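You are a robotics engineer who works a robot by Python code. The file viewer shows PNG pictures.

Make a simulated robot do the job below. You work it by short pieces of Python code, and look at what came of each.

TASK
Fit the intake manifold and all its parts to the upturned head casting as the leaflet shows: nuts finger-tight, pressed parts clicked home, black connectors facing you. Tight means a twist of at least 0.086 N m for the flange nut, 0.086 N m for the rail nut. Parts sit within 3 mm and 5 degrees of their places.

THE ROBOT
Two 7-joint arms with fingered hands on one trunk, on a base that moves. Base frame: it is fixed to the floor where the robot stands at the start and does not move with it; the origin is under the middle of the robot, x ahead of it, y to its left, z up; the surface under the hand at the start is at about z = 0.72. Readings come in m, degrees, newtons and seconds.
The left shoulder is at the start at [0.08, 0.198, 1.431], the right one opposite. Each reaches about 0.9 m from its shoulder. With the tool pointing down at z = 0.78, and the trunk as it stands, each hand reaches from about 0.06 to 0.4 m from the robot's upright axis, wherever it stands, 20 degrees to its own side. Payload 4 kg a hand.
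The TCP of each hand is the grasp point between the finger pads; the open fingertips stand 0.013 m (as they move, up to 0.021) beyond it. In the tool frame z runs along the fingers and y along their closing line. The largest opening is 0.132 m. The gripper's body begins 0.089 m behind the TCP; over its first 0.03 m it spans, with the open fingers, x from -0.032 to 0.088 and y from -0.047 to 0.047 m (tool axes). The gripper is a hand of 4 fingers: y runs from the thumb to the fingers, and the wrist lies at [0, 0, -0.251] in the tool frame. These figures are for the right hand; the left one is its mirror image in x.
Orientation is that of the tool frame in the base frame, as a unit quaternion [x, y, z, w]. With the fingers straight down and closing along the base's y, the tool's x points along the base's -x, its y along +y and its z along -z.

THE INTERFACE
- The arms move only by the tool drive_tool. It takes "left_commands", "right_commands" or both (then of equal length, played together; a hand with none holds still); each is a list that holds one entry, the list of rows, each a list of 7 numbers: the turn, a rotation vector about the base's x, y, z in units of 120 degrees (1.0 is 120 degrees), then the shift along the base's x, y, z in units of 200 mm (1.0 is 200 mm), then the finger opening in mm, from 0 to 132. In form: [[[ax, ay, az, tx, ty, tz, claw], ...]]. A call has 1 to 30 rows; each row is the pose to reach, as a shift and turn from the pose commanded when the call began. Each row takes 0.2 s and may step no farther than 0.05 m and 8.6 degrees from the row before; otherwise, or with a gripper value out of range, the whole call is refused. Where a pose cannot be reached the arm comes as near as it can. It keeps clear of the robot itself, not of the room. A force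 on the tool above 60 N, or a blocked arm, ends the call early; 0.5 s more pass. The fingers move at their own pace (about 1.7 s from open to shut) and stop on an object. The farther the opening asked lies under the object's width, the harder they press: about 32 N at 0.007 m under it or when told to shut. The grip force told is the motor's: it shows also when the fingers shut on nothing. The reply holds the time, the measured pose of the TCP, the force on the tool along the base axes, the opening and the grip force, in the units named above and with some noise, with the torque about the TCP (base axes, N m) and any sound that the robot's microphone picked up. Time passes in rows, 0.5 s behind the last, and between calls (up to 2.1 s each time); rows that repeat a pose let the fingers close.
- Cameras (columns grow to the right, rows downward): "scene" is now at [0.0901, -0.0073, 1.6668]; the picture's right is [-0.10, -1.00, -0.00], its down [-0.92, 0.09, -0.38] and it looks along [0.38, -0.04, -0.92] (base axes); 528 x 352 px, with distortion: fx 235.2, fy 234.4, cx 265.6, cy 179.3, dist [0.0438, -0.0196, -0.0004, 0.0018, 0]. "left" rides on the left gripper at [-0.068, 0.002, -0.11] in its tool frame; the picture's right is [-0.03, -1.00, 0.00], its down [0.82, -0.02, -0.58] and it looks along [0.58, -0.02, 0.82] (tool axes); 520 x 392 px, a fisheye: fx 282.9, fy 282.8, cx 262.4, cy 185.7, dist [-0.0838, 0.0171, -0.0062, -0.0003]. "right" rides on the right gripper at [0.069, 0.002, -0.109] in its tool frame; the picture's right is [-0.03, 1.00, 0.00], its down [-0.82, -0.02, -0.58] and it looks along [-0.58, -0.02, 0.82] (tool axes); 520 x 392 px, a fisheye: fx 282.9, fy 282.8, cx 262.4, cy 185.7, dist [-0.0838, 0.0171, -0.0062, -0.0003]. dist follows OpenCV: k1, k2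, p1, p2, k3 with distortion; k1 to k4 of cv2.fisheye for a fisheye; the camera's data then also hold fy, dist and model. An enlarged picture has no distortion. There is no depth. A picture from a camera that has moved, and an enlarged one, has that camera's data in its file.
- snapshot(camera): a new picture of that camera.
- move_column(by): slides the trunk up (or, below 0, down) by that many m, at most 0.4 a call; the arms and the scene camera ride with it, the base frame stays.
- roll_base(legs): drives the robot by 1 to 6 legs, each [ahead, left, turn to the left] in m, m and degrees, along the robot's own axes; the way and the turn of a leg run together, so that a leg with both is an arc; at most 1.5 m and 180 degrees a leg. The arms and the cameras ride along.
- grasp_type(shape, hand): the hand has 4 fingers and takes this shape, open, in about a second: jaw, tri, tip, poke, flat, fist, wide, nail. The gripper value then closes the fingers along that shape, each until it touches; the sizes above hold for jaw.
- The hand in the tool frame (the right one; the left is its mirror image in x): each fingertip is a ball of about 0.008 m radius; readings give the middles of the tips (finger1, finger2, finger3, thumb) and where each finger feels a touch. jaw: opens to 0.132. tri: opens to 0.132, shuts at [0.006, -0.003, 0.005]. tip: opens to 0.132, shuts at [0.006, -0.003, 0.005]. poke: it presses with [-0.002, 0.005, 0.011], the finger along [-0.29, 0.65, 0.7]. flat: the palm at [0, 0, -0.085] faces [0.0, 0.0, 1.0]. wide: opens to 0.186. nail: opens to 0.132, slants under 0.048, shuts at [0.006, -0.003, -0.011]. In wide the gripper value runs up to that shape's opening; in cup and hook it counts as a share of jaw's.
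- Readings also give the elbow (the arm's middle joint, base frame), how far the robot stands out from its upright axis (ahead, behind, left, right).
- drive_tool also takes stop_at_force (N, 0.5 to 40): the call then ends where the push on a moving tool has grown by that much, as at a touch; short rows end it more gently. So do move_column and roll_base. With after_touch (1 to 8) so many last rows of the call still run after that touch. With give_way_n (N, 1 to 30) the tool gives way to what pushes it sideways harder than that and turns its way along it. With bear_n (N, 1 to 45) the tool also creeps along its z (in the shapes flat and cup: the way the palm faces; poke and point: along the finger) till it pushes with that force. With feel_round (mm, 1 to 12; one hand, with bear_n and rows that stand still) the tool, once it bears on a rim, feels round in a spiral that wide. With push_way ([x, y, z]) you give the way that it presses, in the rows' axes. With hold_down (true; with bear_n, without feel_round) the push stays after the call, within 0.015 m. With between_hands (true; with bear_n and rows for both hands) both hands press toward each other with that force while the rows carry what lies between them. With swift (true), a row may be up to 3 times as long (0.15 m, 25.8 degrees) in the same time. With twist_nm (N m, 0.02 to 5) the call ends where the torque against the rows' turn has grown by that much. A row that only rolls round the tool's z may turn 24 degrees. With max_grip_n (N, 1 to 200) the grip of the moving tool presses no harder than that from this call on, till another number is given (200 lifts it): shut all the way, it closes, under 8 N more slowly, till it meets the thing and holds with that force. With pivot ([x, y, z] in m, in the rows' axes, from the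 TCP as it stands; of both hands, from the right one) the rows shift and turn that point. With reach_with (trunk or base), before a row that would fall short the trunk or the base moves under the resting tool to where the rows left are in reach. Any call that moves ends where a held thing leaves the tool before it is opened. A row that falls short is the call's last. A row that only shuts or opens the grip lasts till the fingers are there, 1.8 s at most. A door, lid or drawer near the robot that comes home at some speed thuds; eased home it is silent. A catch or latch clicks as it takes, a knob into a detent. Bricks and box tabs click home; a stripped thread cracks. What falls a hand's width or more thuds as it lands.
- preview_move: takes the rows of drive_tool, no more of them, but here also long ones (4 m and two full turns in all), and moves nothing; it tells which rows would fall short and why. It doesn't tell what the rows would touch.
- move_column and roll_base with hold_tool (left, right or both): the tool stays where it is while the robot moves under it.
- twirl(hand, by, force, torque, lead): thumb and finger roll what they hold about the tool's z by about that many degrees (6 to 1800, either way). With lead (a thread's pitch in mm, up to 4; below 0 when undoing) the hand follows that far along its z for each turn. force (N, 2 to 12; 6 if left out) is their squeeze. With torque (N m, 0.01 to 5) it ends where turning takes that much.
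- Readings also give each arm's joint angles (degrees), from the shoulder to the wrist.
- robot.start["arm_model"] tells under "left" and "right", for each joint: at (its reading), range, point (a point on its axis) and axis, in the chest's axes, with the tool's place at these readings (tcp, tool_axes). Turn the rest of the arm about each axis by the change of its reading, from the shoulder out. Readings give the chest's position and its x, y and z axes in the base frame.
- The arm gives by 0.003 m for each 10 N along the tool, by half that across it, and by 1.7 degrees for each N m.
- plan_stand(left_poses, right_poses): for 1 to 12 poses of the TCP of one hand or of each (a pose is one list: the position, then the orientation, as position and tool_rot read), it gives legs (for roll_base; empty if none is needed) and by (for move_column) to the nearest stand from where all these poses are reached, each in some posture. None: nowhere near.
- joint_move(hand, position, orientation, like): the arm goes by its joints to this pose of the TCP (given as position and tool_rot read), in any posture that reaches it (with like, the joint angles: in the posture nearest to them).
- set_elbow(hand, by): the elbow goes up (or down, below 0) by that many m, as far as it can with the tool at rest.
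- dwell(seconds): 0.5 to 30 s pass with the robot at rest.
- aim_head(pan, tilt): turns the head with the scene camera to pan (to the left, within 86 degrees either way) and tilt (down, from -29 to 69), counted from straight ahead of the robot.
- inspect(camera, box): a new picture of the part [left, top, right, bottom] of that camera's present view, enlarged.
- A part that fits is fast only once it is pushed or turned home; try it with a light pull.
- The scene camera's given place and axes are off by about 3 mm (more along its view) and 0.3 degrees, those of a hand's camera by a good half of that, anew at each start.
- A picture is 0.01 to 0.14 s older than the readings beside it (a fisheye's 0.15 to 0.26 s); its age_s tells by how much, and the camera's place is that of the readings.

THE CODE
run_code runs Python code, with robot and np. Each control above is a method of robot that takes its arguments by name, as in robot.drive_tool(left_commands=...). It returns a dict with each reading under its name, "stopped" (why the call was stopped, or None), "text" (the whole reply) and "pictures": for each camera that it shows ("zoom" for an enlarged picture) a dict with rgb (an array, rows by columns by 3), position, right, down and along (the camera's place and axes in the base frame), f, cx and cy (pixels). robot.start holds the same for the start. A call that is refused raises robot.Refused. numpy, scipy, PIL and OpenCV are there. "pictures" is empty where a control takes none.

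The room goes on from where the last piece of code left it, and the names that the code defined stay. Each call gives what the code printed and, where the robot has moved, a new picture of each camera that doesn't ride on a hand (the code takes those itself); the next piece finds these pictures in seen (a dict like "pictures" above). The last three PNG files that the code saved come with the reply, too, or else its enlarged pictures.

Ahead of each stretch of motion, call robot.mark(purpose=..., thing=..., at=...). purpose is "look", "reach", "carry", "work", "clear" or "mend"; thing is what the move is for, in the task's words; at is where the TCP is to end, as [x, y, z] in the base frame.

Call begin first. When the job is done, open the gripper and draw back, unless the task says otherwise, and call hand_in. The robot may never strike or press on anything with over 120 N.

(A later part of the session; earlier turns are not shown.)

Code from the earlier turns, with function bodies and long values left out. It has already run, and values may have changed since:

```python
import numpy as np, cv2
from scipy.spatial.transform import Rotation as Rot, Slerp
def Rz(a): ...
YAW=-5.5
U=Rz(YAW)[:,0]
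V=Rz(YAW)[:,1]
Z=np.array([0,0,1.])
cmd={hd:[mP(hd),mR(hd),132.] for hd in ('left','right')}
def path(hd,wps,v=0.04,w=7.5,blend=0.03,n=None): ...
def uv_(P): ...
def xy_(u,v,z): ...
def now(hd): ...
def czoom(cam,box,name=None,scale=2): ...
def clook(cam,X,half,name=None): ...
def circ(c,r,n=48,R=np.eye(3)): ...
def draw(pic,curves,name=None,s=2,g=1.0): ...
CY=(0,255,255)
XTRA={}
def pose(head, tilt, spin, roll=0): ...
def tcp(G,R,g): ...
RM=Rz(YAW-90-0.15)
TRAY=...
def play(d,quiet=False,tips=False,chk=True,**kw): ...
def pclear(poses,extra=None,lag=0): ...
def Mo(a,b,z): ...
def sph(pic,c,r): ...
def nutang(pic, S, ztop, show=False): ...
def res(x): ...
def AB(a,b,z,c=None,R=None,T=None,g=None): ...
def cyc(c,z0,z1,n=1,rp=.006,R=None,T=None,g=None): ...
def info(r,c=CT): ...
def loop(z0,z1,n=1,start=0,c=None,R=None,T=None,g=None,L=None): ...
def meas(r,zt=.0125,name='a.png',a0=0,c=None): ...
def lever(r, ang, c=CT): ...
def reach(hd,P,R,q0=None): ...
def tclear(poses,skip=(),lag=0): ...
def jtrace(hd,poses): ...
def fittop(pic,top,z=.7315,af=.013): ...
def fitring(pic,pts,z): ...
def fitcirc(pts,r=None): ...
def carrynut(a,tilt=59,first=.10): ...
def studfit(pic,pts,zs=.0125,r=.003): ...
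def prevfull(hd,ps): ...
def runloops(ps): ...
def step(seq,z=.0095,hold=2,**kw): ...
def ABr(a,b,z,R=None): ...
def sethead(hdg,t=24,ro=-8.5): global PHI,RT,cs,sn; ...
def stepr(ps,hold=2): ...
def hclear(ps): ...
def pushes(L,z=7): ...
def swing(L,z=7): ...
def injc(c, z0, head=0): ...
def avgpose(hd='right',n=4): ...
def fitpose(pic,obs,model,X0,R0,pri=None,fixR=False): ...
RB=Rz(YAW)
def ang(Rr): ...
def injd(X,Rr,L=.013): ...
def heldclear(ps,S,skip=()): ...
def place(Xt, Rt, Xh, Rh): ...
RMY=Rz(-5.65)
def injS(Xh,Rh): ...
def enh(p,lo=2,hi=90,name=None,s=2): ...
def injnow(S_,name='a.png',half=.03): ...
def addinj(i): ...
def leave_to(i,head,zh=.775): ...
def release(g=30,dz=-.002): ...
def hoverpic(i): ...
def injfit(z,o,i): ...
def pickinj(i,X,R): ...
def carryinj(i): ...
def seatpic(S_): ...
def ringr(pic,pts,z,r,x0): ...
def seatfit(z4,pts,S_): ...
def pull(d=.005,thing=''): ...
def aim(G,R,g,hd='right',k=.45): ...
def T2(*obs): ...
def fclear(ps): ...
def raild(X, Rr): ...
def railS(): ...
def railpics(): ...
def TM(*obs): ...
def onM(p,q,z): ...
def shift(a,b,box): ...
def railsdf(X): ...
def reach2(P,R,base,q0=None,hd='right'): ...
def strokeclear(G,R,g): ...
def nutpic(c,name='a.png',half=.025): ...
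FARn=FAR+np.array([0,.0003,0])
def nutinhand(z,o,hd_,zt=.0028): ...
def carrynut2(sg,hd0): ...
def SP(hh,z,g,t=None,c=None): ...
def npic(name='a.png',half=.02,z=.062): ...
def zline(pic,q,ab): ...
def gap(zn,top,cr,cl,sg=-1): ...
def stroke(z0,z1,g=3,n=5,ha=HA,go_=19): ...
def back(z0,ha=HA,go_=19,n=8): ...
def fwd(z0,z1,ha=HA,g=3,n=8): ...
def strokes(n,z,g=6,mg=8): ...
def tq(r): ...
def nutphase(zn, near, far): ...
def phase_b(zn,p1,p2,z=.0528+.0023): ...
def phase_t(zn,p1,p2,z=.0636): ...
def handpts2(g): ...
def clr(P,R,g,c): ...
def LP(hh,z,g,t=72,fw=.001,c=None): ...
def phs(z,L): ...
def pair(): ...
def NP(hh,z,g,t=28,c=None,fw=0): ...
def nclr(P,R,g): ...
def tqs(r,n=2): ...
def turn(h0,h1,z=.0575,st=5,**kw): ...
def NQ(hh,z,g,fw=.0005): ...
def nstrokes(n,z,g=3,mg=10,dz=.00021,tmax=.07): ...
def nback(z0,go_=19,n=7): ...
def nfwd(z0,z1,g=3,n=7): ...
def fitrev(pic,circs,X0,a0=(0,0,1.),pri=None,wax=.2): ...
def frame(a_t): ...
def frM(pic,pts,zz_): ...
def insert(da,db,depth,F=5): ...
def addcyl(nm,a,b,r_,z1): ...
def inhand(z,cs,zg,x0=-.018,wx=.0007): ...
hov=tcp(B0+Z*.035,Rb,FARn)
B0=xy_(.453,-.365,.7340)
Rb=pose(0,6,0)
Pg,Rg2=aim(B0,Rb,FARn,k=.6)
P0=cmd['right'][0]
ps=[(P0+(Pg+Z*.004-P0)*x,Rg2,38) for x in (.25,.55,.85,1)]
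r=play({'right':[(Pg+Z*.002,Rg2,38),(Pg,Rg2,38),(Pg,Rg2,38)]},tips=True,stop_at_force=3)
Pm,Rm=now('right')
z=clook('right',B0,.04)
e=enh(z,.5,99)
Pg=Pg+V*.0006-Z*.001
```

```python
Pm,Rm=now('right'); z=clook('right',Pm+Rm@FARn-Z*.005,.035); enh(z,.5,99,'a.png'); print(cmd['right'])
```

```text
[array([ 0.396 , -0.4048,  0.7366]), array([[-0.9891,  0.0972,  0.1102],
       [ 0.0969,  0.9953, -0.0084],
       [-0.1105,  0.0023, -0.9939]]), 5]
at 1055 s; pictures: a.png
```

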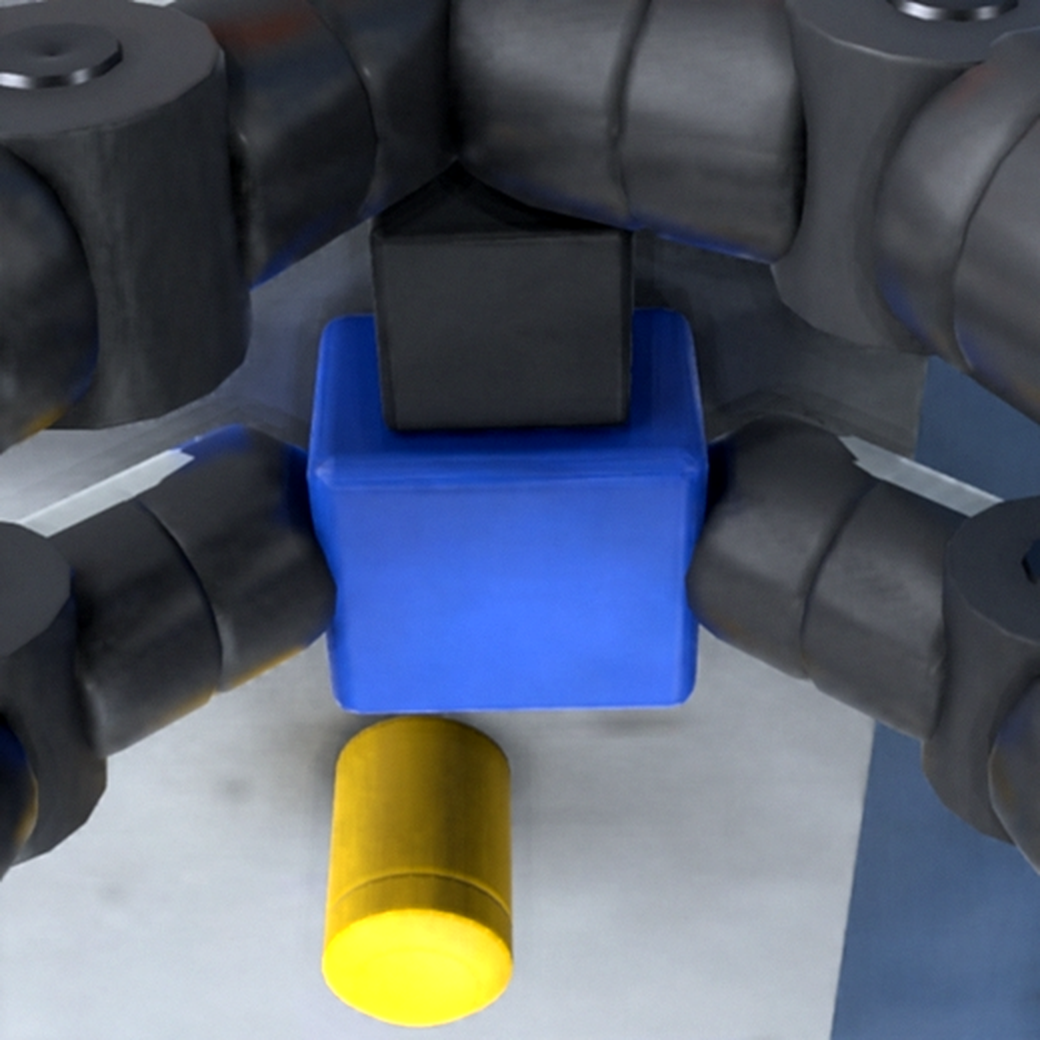

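```python
Pg,Rg2,_=cmd['right']
robot.mark(purpose='carry',thing='blue sensor',at=tcp(Mo(-.155,.105,.108),pose(0,7,0),FARn).tolist())
r=play({'right':[(Pg+Z*x,Rg2,5) for x in (.004,.012,.024,.04,.05,.05)]},tips=True)
Pm,Rm=now('right'); z=clook('right',Pm+Rm@FARn-Z*.005,.035); enh(z,.5,99,'a.png')
```

```text
R t1056.1 [ 0.3985 -0.4054  0.7865] uv [ 0.4355 -0.3654] yaw -5.5 tilt [ 6.3 -0.5] F [0.4, 0.7, -0.2] M [0.01, 0.01, 0.0] op 0.0164 gf 13.9
   tips [[0.0173, 0.0042, 0.0004], [-0.0178, 0.0177, 0.0048], [-0.0174, -0.0184, 0.0053], [0.0189, -0.0079, 0.0021]]
   | right_touch: [-, [-0.0175, 0.0132, 0.0046], [-0.0184, -0.0134, 0.0055], -] | stops so far: 1
at 1057 s; pictures: scene, a.png
```

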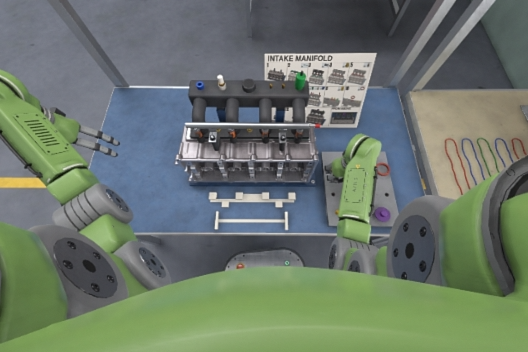

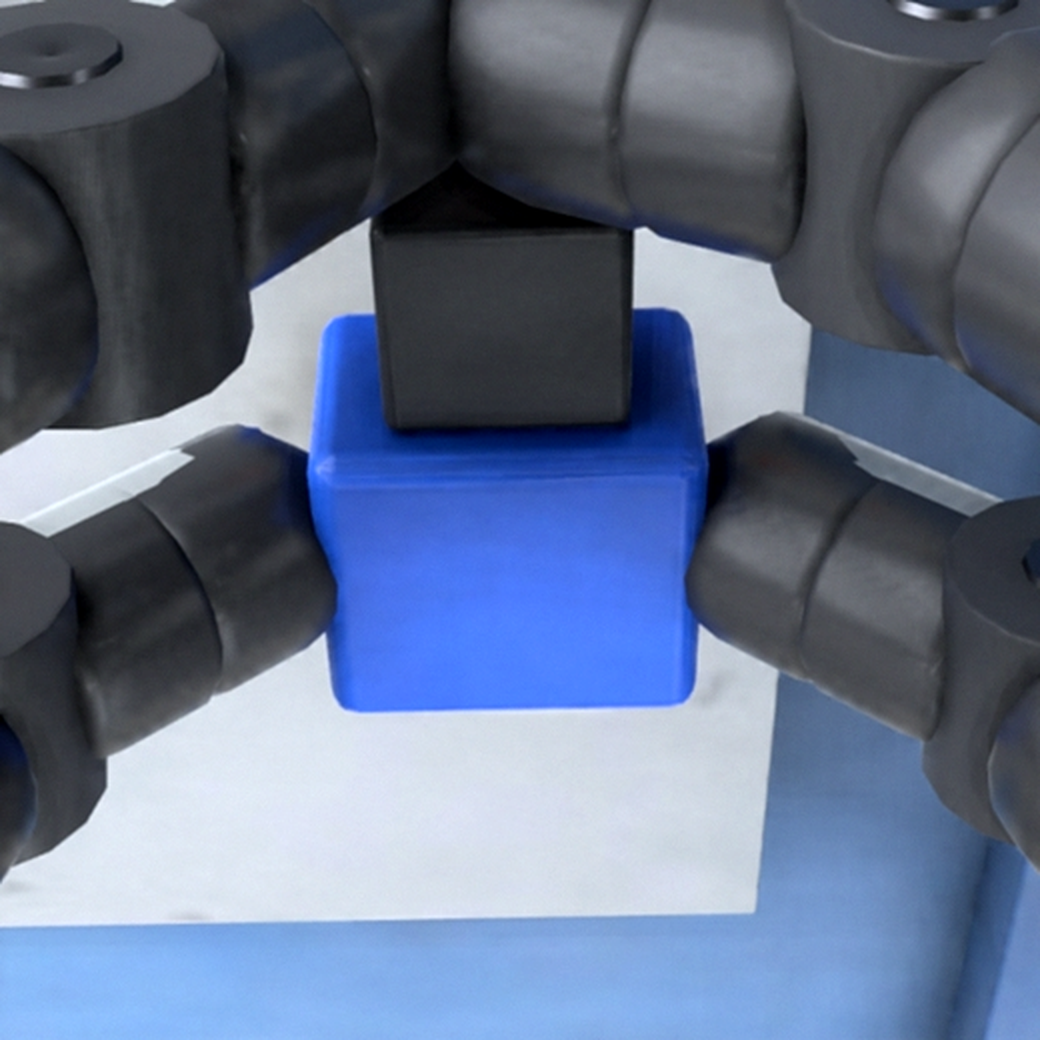

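```python
Pm,Rm=now('right')
BM={'bl':(-.0112,0,0),'tf':(.0112,0,.0172),'tn':(-.0112,0,.0172),'l':(-.0105,-.013,.0165),'r':(-.0105,.013,.0165)}
X,Rr,e=fitpose(z,{'bl':(507,311),'tf':(516,712),'l':(307,468),'r':(709,462)},BM,Pm+Rm@FARn-Z*.014,Rz(YAW),fixR=True,pri=lambda X,Rr:[(X[2]-(Pm+Rm@FARn)[2]+.0138)/.0007]); 
Xh=Rm.T@(X-Pm); Rh=Rm.T@Rr; print(Xh,e.ravel(),(X-(Pm+Rm@FARn))@RB)
TRAY.pop('blue'); TRAY['capA']=(.4931,-.3738,.0076,.7405)
PB=Mo(-.154,.1058,.0945)
Pt,Rt=place(PB,RMY@Rot.from_euler('y',-1.2,degrees=True).as_matrix(),Xh,Rh); print(np.degrees(np.arccos(-Rt[2,2])))
P,Rc_,g=cmd['right']
wps=[(P+Z*.06,Rc_),(xy_(.43,-.355,.99),pose(0,19,0)),(xy_(.475,-.22,1.115),pose(0,27,0)),(xy_(.555,-.02,1.135),pose(0,21,0)),(Pt+Z*.045-V*.02-U*.012,pose(0,10,0)),(Pt+Z*.017,Rt)]
ps=path('right',wps,v=.042,blend=.04); S=np.array([(*(Xh+Rh[:,2]*zz_+Rh[:,0]*x_),rr) for zz_,x_,rr in [(-.006,0,.008),(.009,0,.019),(.008,-.02,.012)]])
print(len(ps),pclear(ps,XTRA),heldclear(ps,S),min(fclear(ps))); print(np.round(jtrace('right',ps+[(Pt,Rt,0)])[::2])); print(prevfull('right',ps+[(Pt-Z*.005,Rt,g)])[:200])
print(min(min(XTRA[k]((S[:,:3]@R_.T+P_-Mo(0,0,0))@RM)-S[:,3]) for k in XTRA for P_,R_,_ in ps))
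```

```text
[-0.0184 -0.0007  0.0179] [-1. -2. -1. -8.  2.  5. -1.  3.] [ 0.0018 -0.001  -0.0128]
7.480334140279036
21 (29.7, (20, 'whiteb', 16)) (16.5, 20, 'plenum') 35.2
[[ 20. -11.  16.  92. 146. 111.  39.   0.]
 [ 20. -17.  25. 102. 139. 125.  32.   0.]
 [ 21. -23.  34. 112. 135. 135.  27.   0.]
 [ 13. -25.  42. 115. 126. 144.  27.   0.]
 [  1. -23.  50. 112. 113. 154.  29.   0.]
 [-11. -18.  58. 103. 100. 161.  30.   0.]
 [-21.  -7.  59.  88.  96. 162.  36.   0.]
 [-27.  10.  51.  76.  95. 161.  43.   0.]
 [-31.  30.  34.  65. 105. 153.  56.   0.]
 [-32.  55.  11.  48. 124. 134.  76.   0.]
 [-33.  75.  -6.  28. 139. 112.  92.   0.]]
every row is in reach
right fingertips at the last pose, as now bent (base frame): [[0.617, 0.061, 1.046], [0.655, 0.071, 1.046], [0.651, 0.035, 1.046], [0.616, 0.049, 1.044]]
0.022774333231268467
at 1061 s; pictures: scene
```

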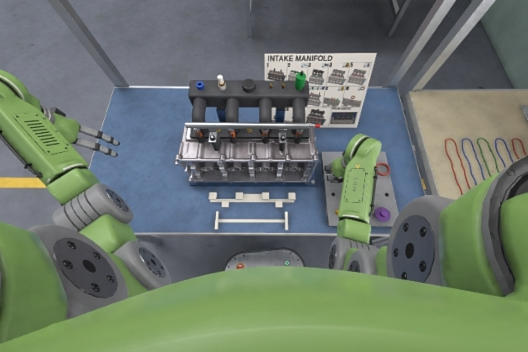

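```python
r=play({'right':ps+[ps[-1]]*2},tips=True); print(r['right_joint angles'],cmd['right'][0]-now('right')[0])
Pm,Rm=now('right'); print((Pm+Rm@(Xh-Rh[:,2]*.011)-Mo(0,0,0))@RM*1e3)
z=clook('right',PB+Z*.015,.035); e=enh(z,.5,99.7); draw(e,[(circ(PB,.0114),CY)],'a.png')
zl=czoom('left',[10,283,60,333]); enh(zl,.5,99.5,'b.png')
zs=clook('scene',PB+Z*.012,.04); enh(zs,.5,99.5,'c.png')
```

```text
R t1067.8 [0.6361 0.054  1.0695] uv [0.628  0.1147] yaw -5.6 tilt [ 7.3 -0.7] F [0.3, 0.4, -0.4] M [-0.05, 0.0, -0.01] op 0.0164 gf 14.2
   tips [[0.0173, 0.0042, 0.0004], [-0.0178, 0.0177, 0.0048], [-0.0174, -0.0184, 0.0053], [0.0189, -0.0079, 0.0021]]
   | right_mean force: [0.07, -0.32, -0.56] | right_touch: [-, [-0.0177, 0.0133, 0.0056], [-0.0177, -0.0129, 0.0047], -] | stops so far: 1
[-32.9, 77.8, -8.6, 27.0, 139.9, 110.0, 92.6] [-0.0031 -0.0004  0.0017]
[-154.5811  109.0578   98.7685]
at 1070 s; pictures: scene, a.png, b.png, c.png
```

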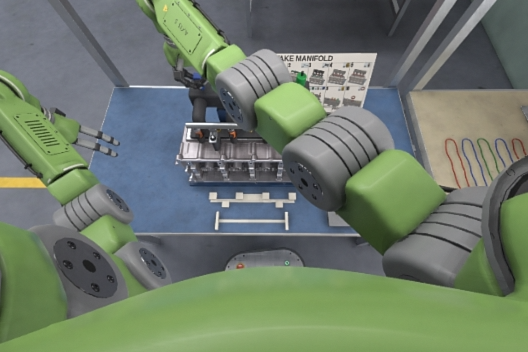

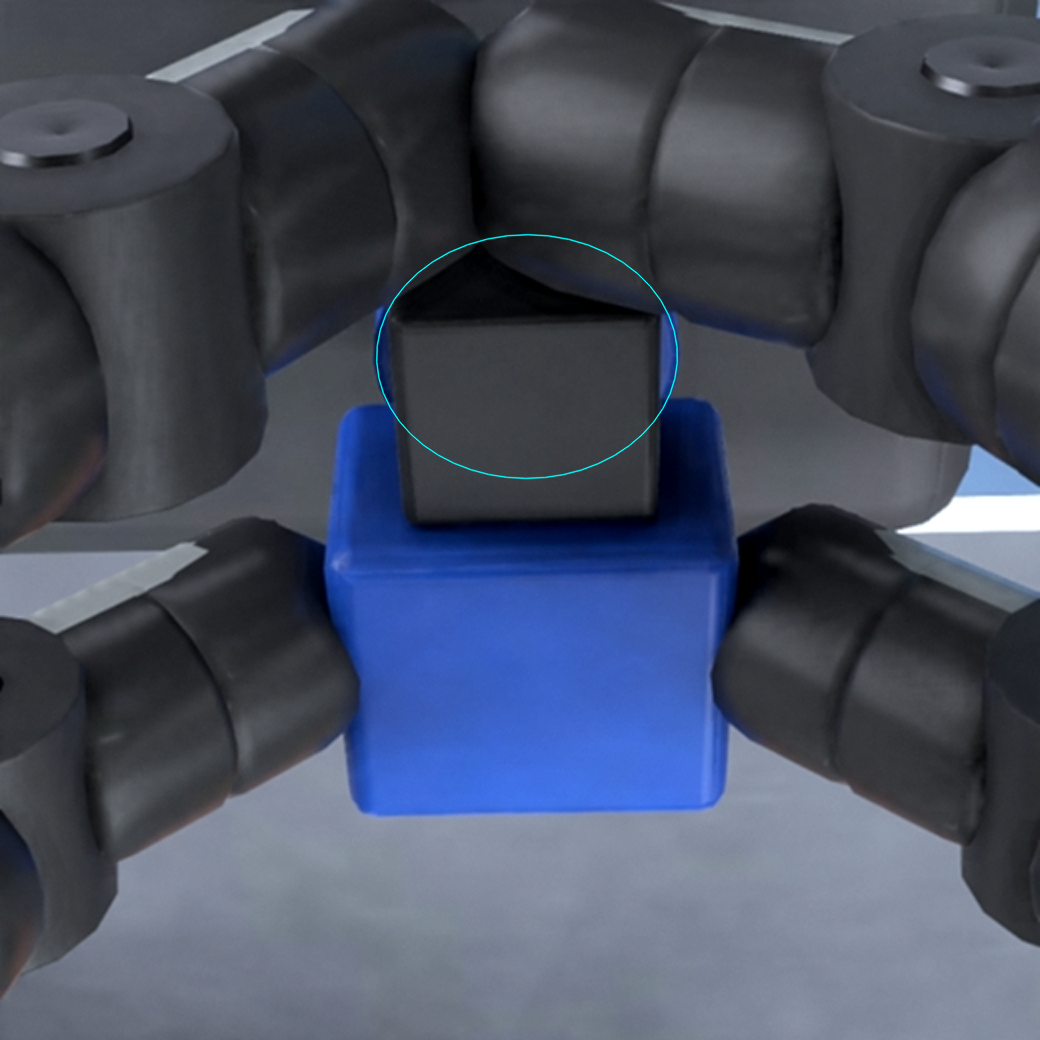

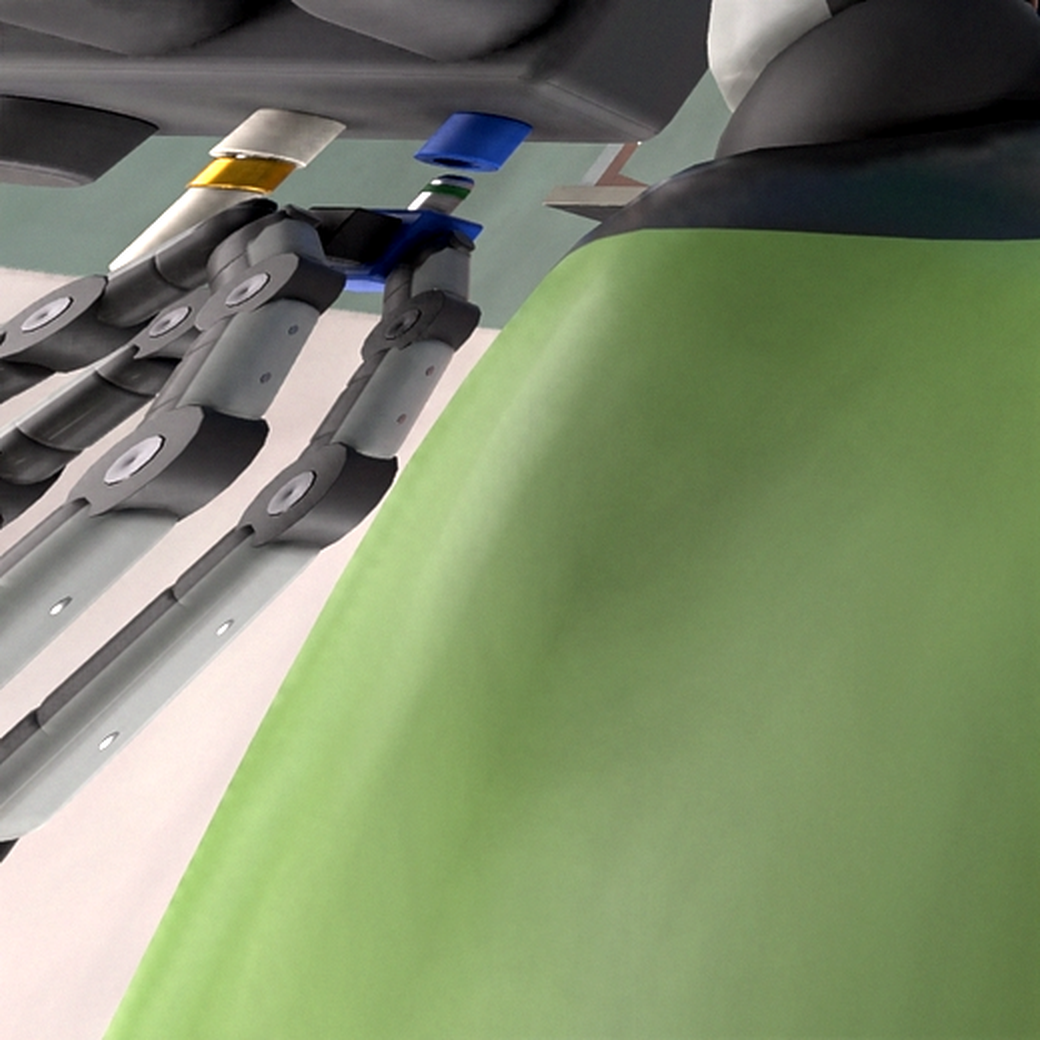

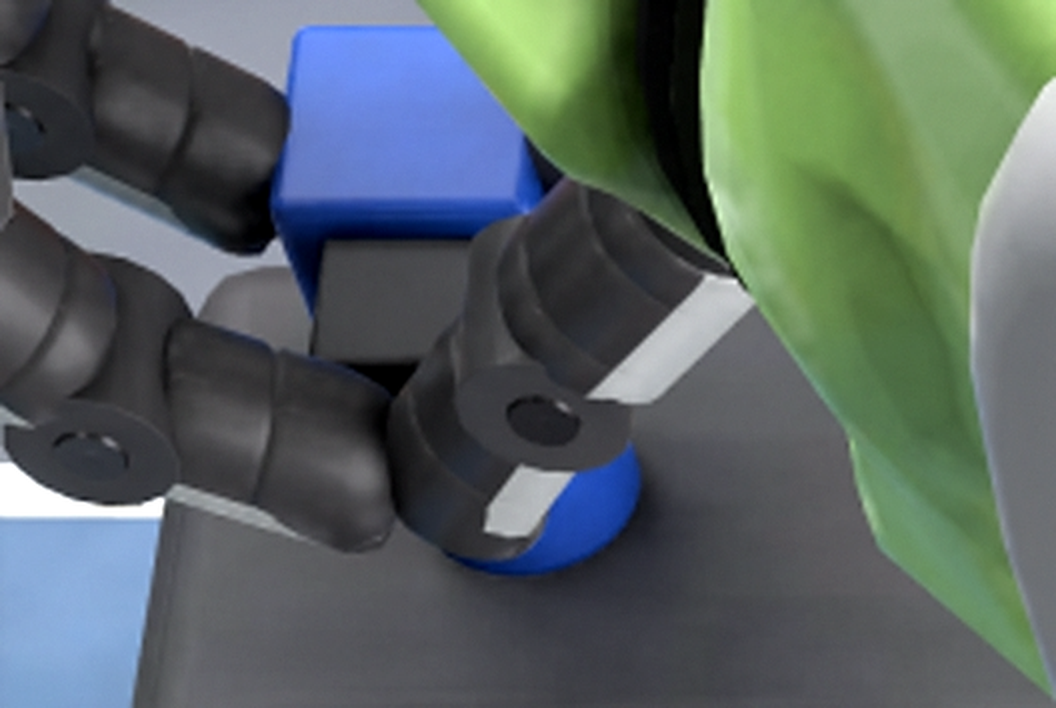

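```python
ab=(-.154,.1058)
for q in [(457,162),(492,122),(455,178),(430,208)]: print(q,zline(zl,q,ab))
im=zl['rgb'][40:125,190:290]; from PIL import Image
Image.fromarray(enh({'rgb':im},.5,99.5)['rgb']).resize((1000,850),Image.BICUBIC).save('a.png')
```

```text
(457, 162) [-1.7   1.84 94.62]
(492, 122) [-1.59  1.73 82.09]
(455, 178) [-3.68  3.95 98.89]
(430, 208) [ -3.9    4.18 107.42]
at 1070 s; pictures: a.png
```

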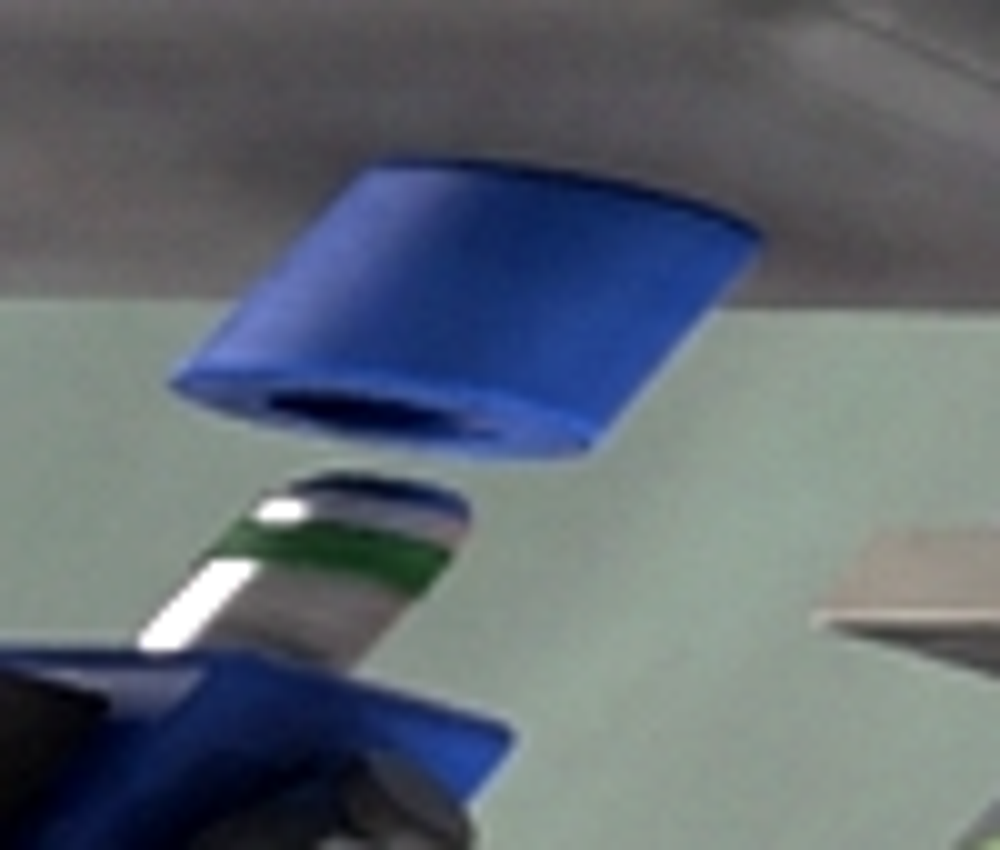

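```python
P,R_,g=cmd['right']; P1=P+RM@np.array([.0006,-.0037,-.002])
r=play({'right':[((P+P1)/2+Z*.001,R_,g),(P1,R_,g),(P1,R_,g),(P1,R_,g)]},quiet=True)
Pm,Rm=now('right'); print((Pm+Rm@(Xh-Rh[:,2]*.011)-Mo(0,0,0))@RM*1e3)
z=clook('right',PB+Z*.015,.035); e=enh(z,.5,99.7); draw(e,[(circ(PB,.0114),CY)],'b.png')
def side():
    zl=czoom('left',[10,283,60,333]); im=zl['rgb'][40:125,190:290]; Image.fromarray(enh({'rgb':im},.5,99.5)['rgb']).resize((1000,850),Image.BICUBIC).save('a.png')
side()
```

```text
[-152.0571  102.792    97.9094]
at 1075 s; pictures: scene, b.png, a.png
```

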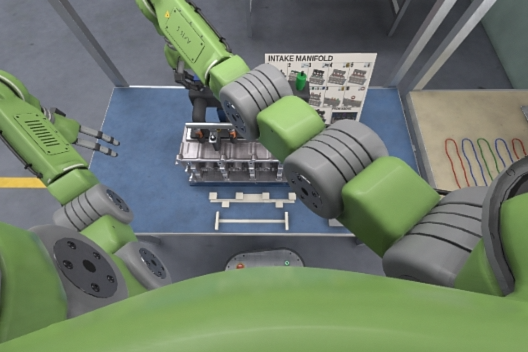

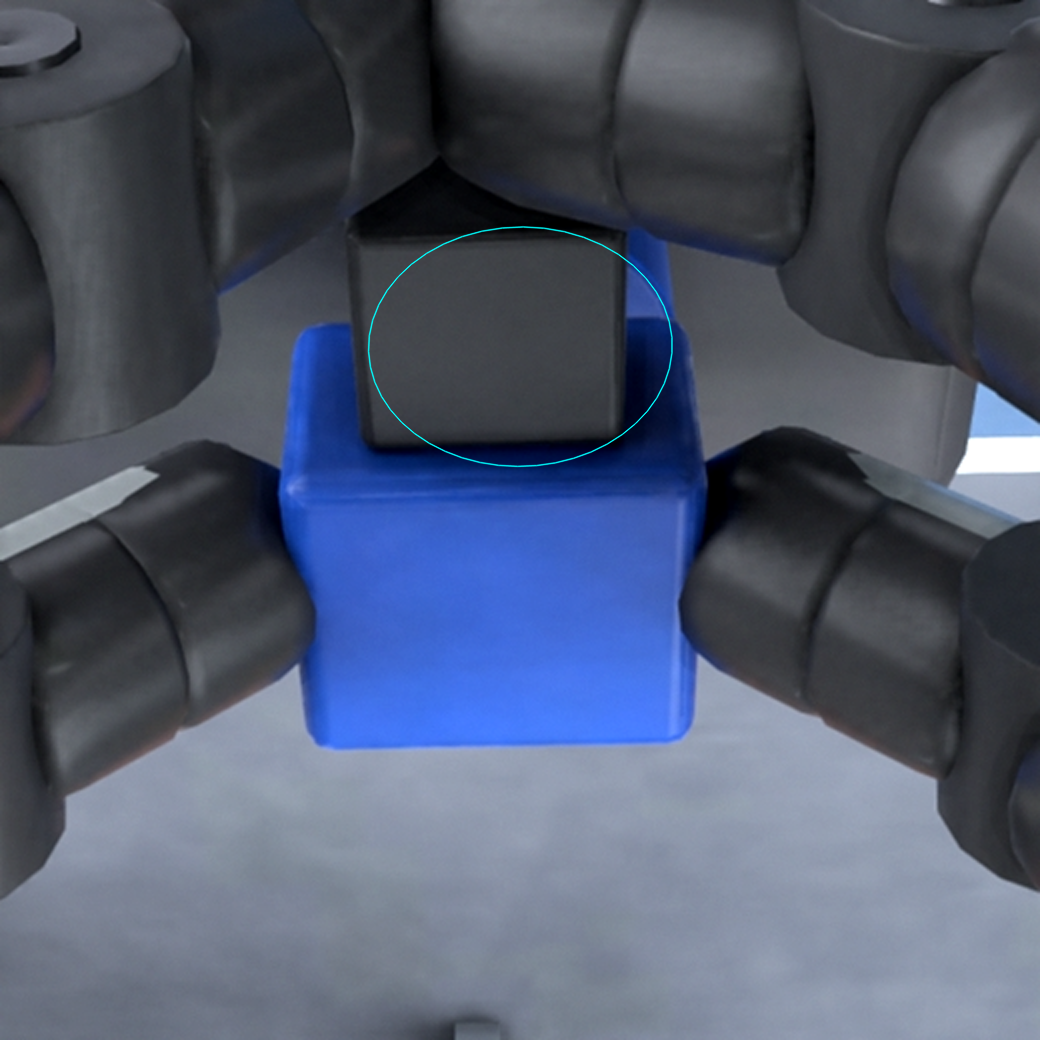

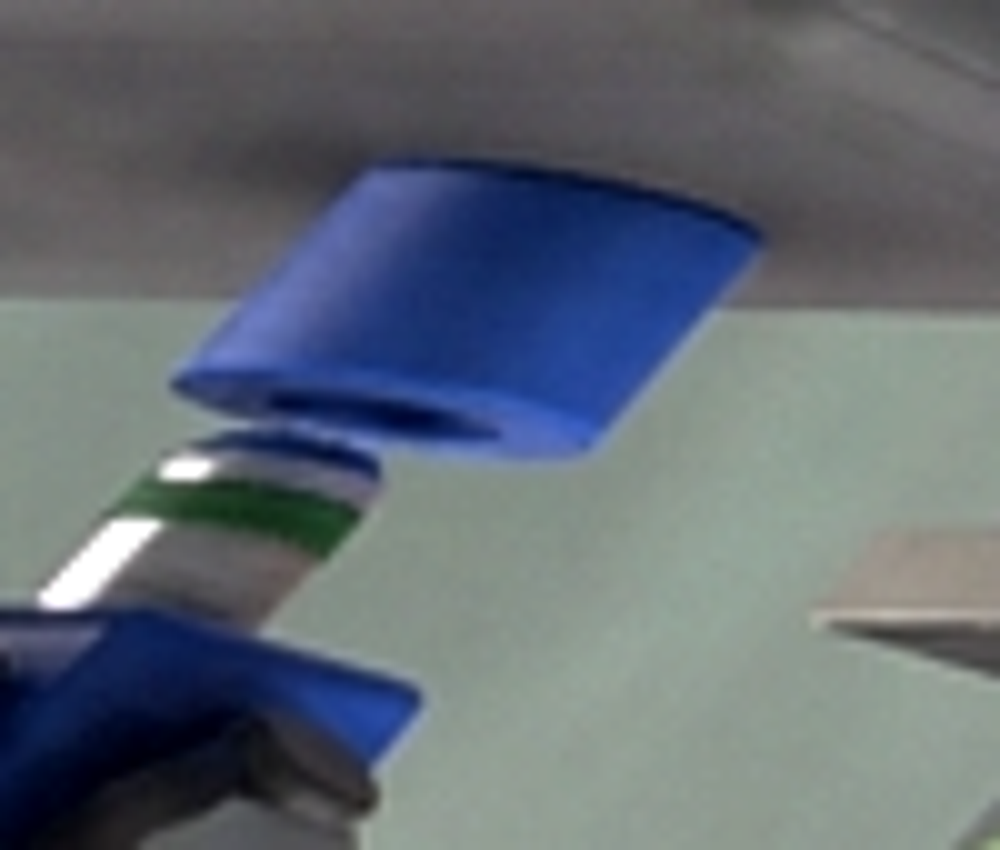

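```python
print((cmd['right'][0]-Pm)@RM*1e3)
P,R_,g=cmd['right']; P1=P+RM@np.array([-.0019,.0016,0])
r=play({'right':[(P1,R_,g),(P1,R_,g),(P1,R_,g)]},quiet=True)
Pm,Rm=now('right'); print((Pm+Rm@(Xh-Rh[:,2]*.011)-Mo(0,0,0))@RM*1e3,r['right_mean force'])
z=clook('right',PB+Z*.015,.035); e=enh(z,.5,99.7); draw(e,[(circ(PB,.0114),CY)],'b.png'); side()
```

```text
[-1.2999 -0.551   0.5238]
[-154.9096  104.6819   97.202 ] [-0.34, 0.5, -0.38]
at 1080 s; pictures: scene, b.png, a.png
```

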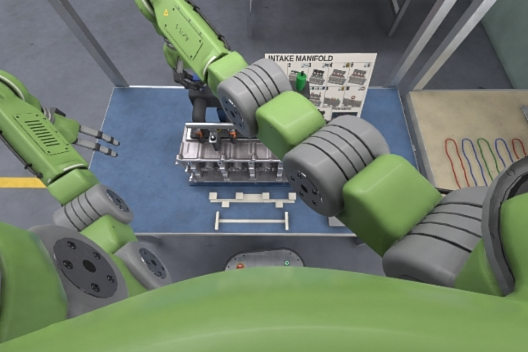

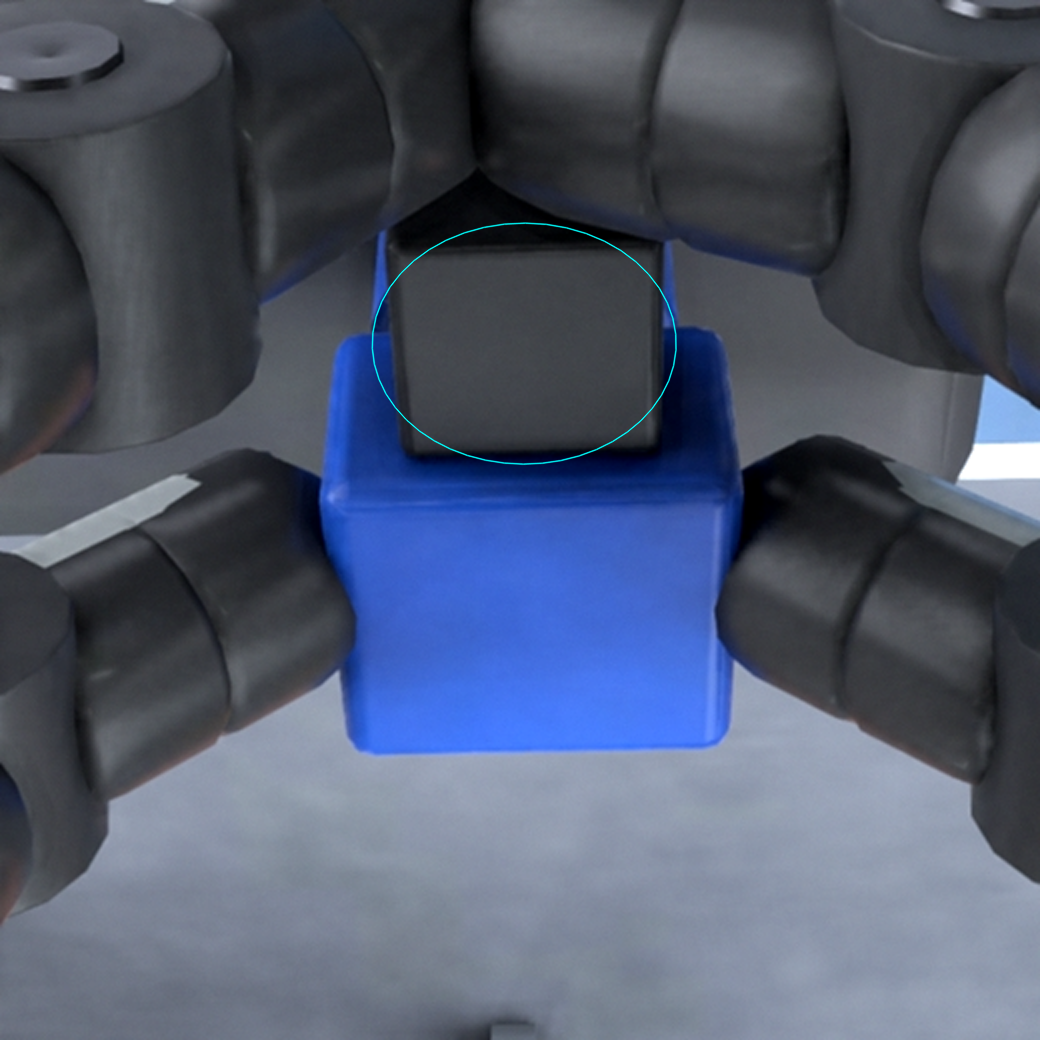

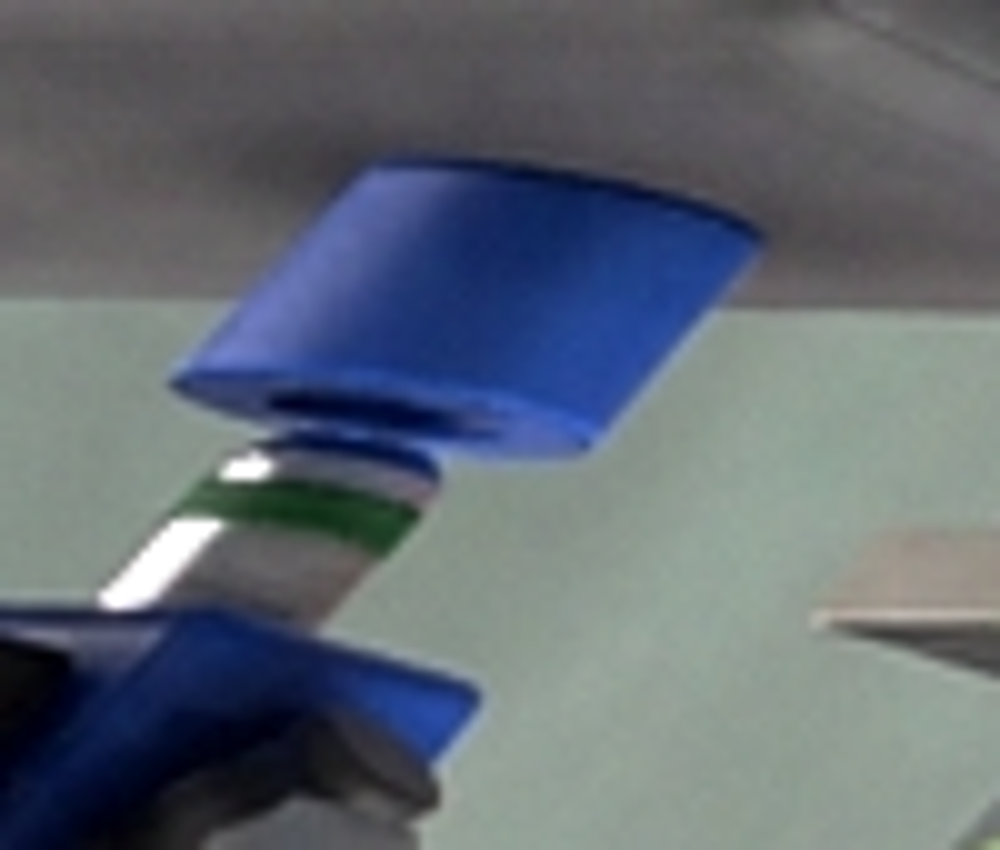

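```python
P,R_,g=cmd['right']; P1=P+RM@np.array([.0003,-.0001,0])
robot.mark(purpose='work',thing='blue sensor',at=(P1-Z*.014).tolist())
r=play({'right':[(P1-Z*d,R_,g) for d in (.002,.005,.008,.011,.014,.016,.018,.02,.02)]},stop_at_force=11,tips=True); Pm,Rm=now('right'); print((Pm+Rm@Xh-PB)@RM*1e3)
z=clook('right',PB+Z*.015,.035); e=enh(z,.5,99.7,'b.png'); side()
```

```text
R t1081.7 [0.633  0.0543 1.0549] uv [0.6249 0.1147] yaw -5.8 tilt [ 7.7 -0.7] F [-0.1, -1.6, 8.7] M [-0.01, -0.13, -0.02] op 0.0145 gf 13.5
   tips [[0.0177, 0.0027, 0.0006], [-0.0178, 0.0166, 0.0045], [-0.0175, -0.0174, 0.0037], [0.0177, -0.0059, 0.0009]]
   | right_touch: [-, [-0.0183, 0.0119, 0.0039], [-0.0177, -0.0136, 0.0038], -] | heard: snap | stops so far: 1
[-0.6751  0.139   0.8169]
at 1083 s; pictures: scene, b.png, a.png
```

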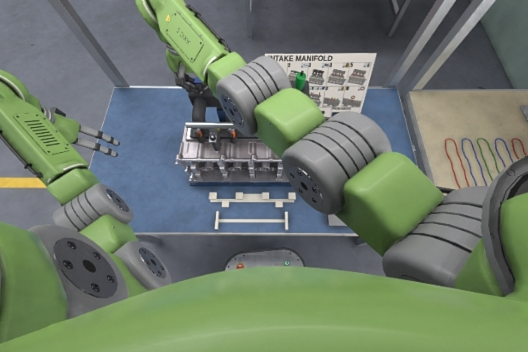

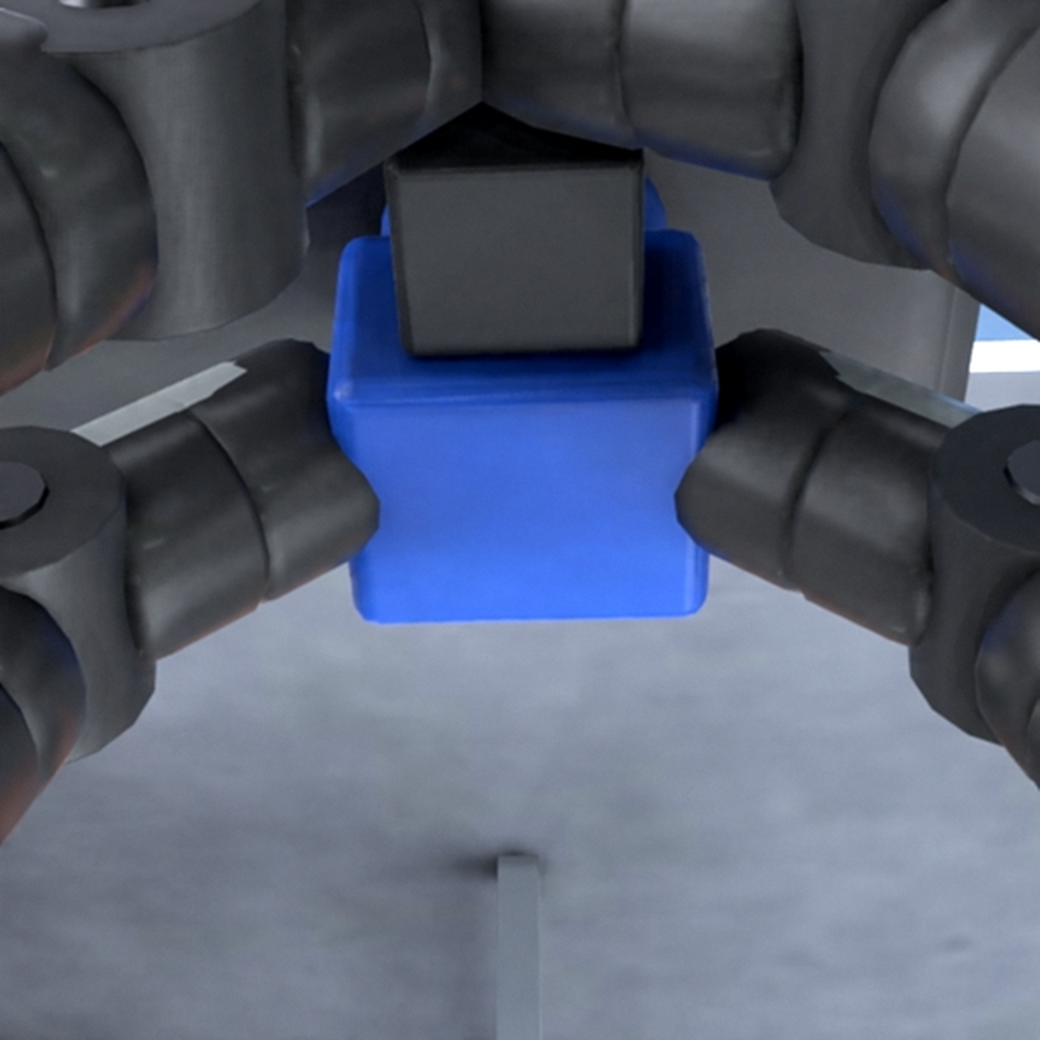

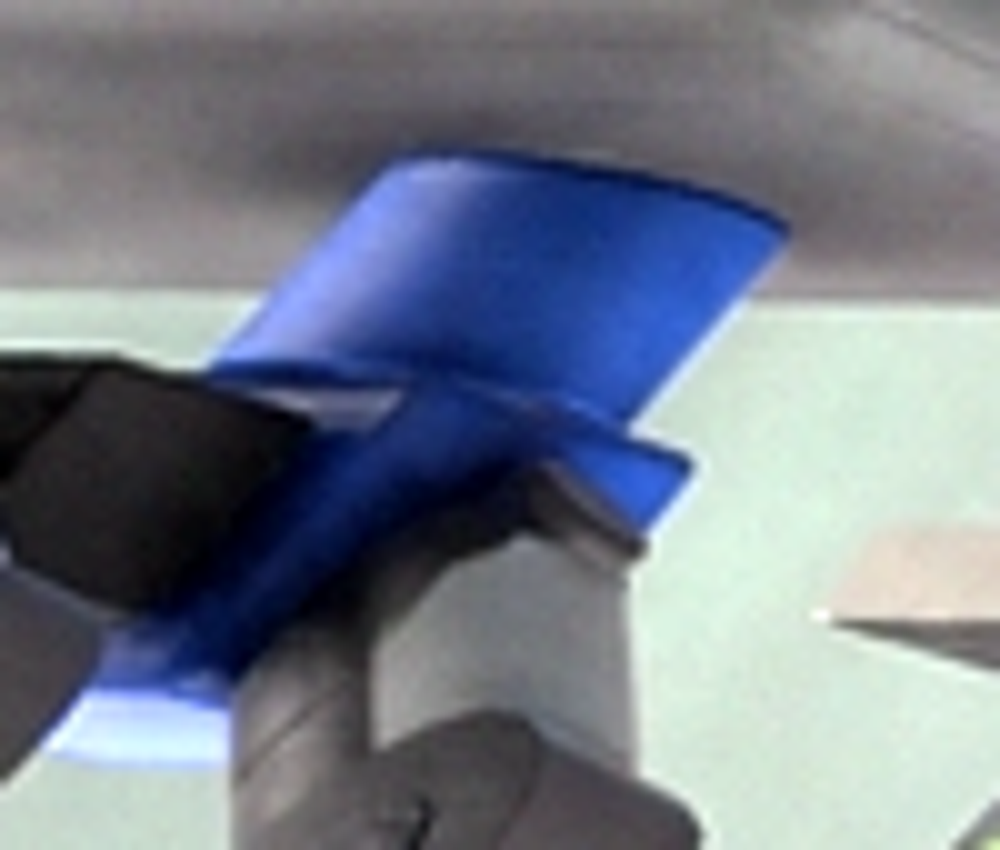

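```python
F=pull(.0088,'blue sensor'); Pm,Rm=now('right'); print(F,(Pm+Rm@Xh-PB)@RM*1e3); side()
```

```text
R t1084.3 [0.6333 0.0555 1.0565] uv [0.625  0.1159] yaw -5.6 tilt [ 7.1 -0.8] F [0.5, -0.5, -2.1] M [-0.03, 0.07, -0.01] op 0.014 gf 13.8
   | right_mean force: [0.16, -0.6, -2.02] | right_touch: [-, [-0.0181, 0.0133, 0.0052], [-0.018, -0.0125, 0.0056], -] | stops so far: 1
-2.02 [-1.9648  0.0206  2.3381]
at 1085 s; pictures: scene, a.png
```

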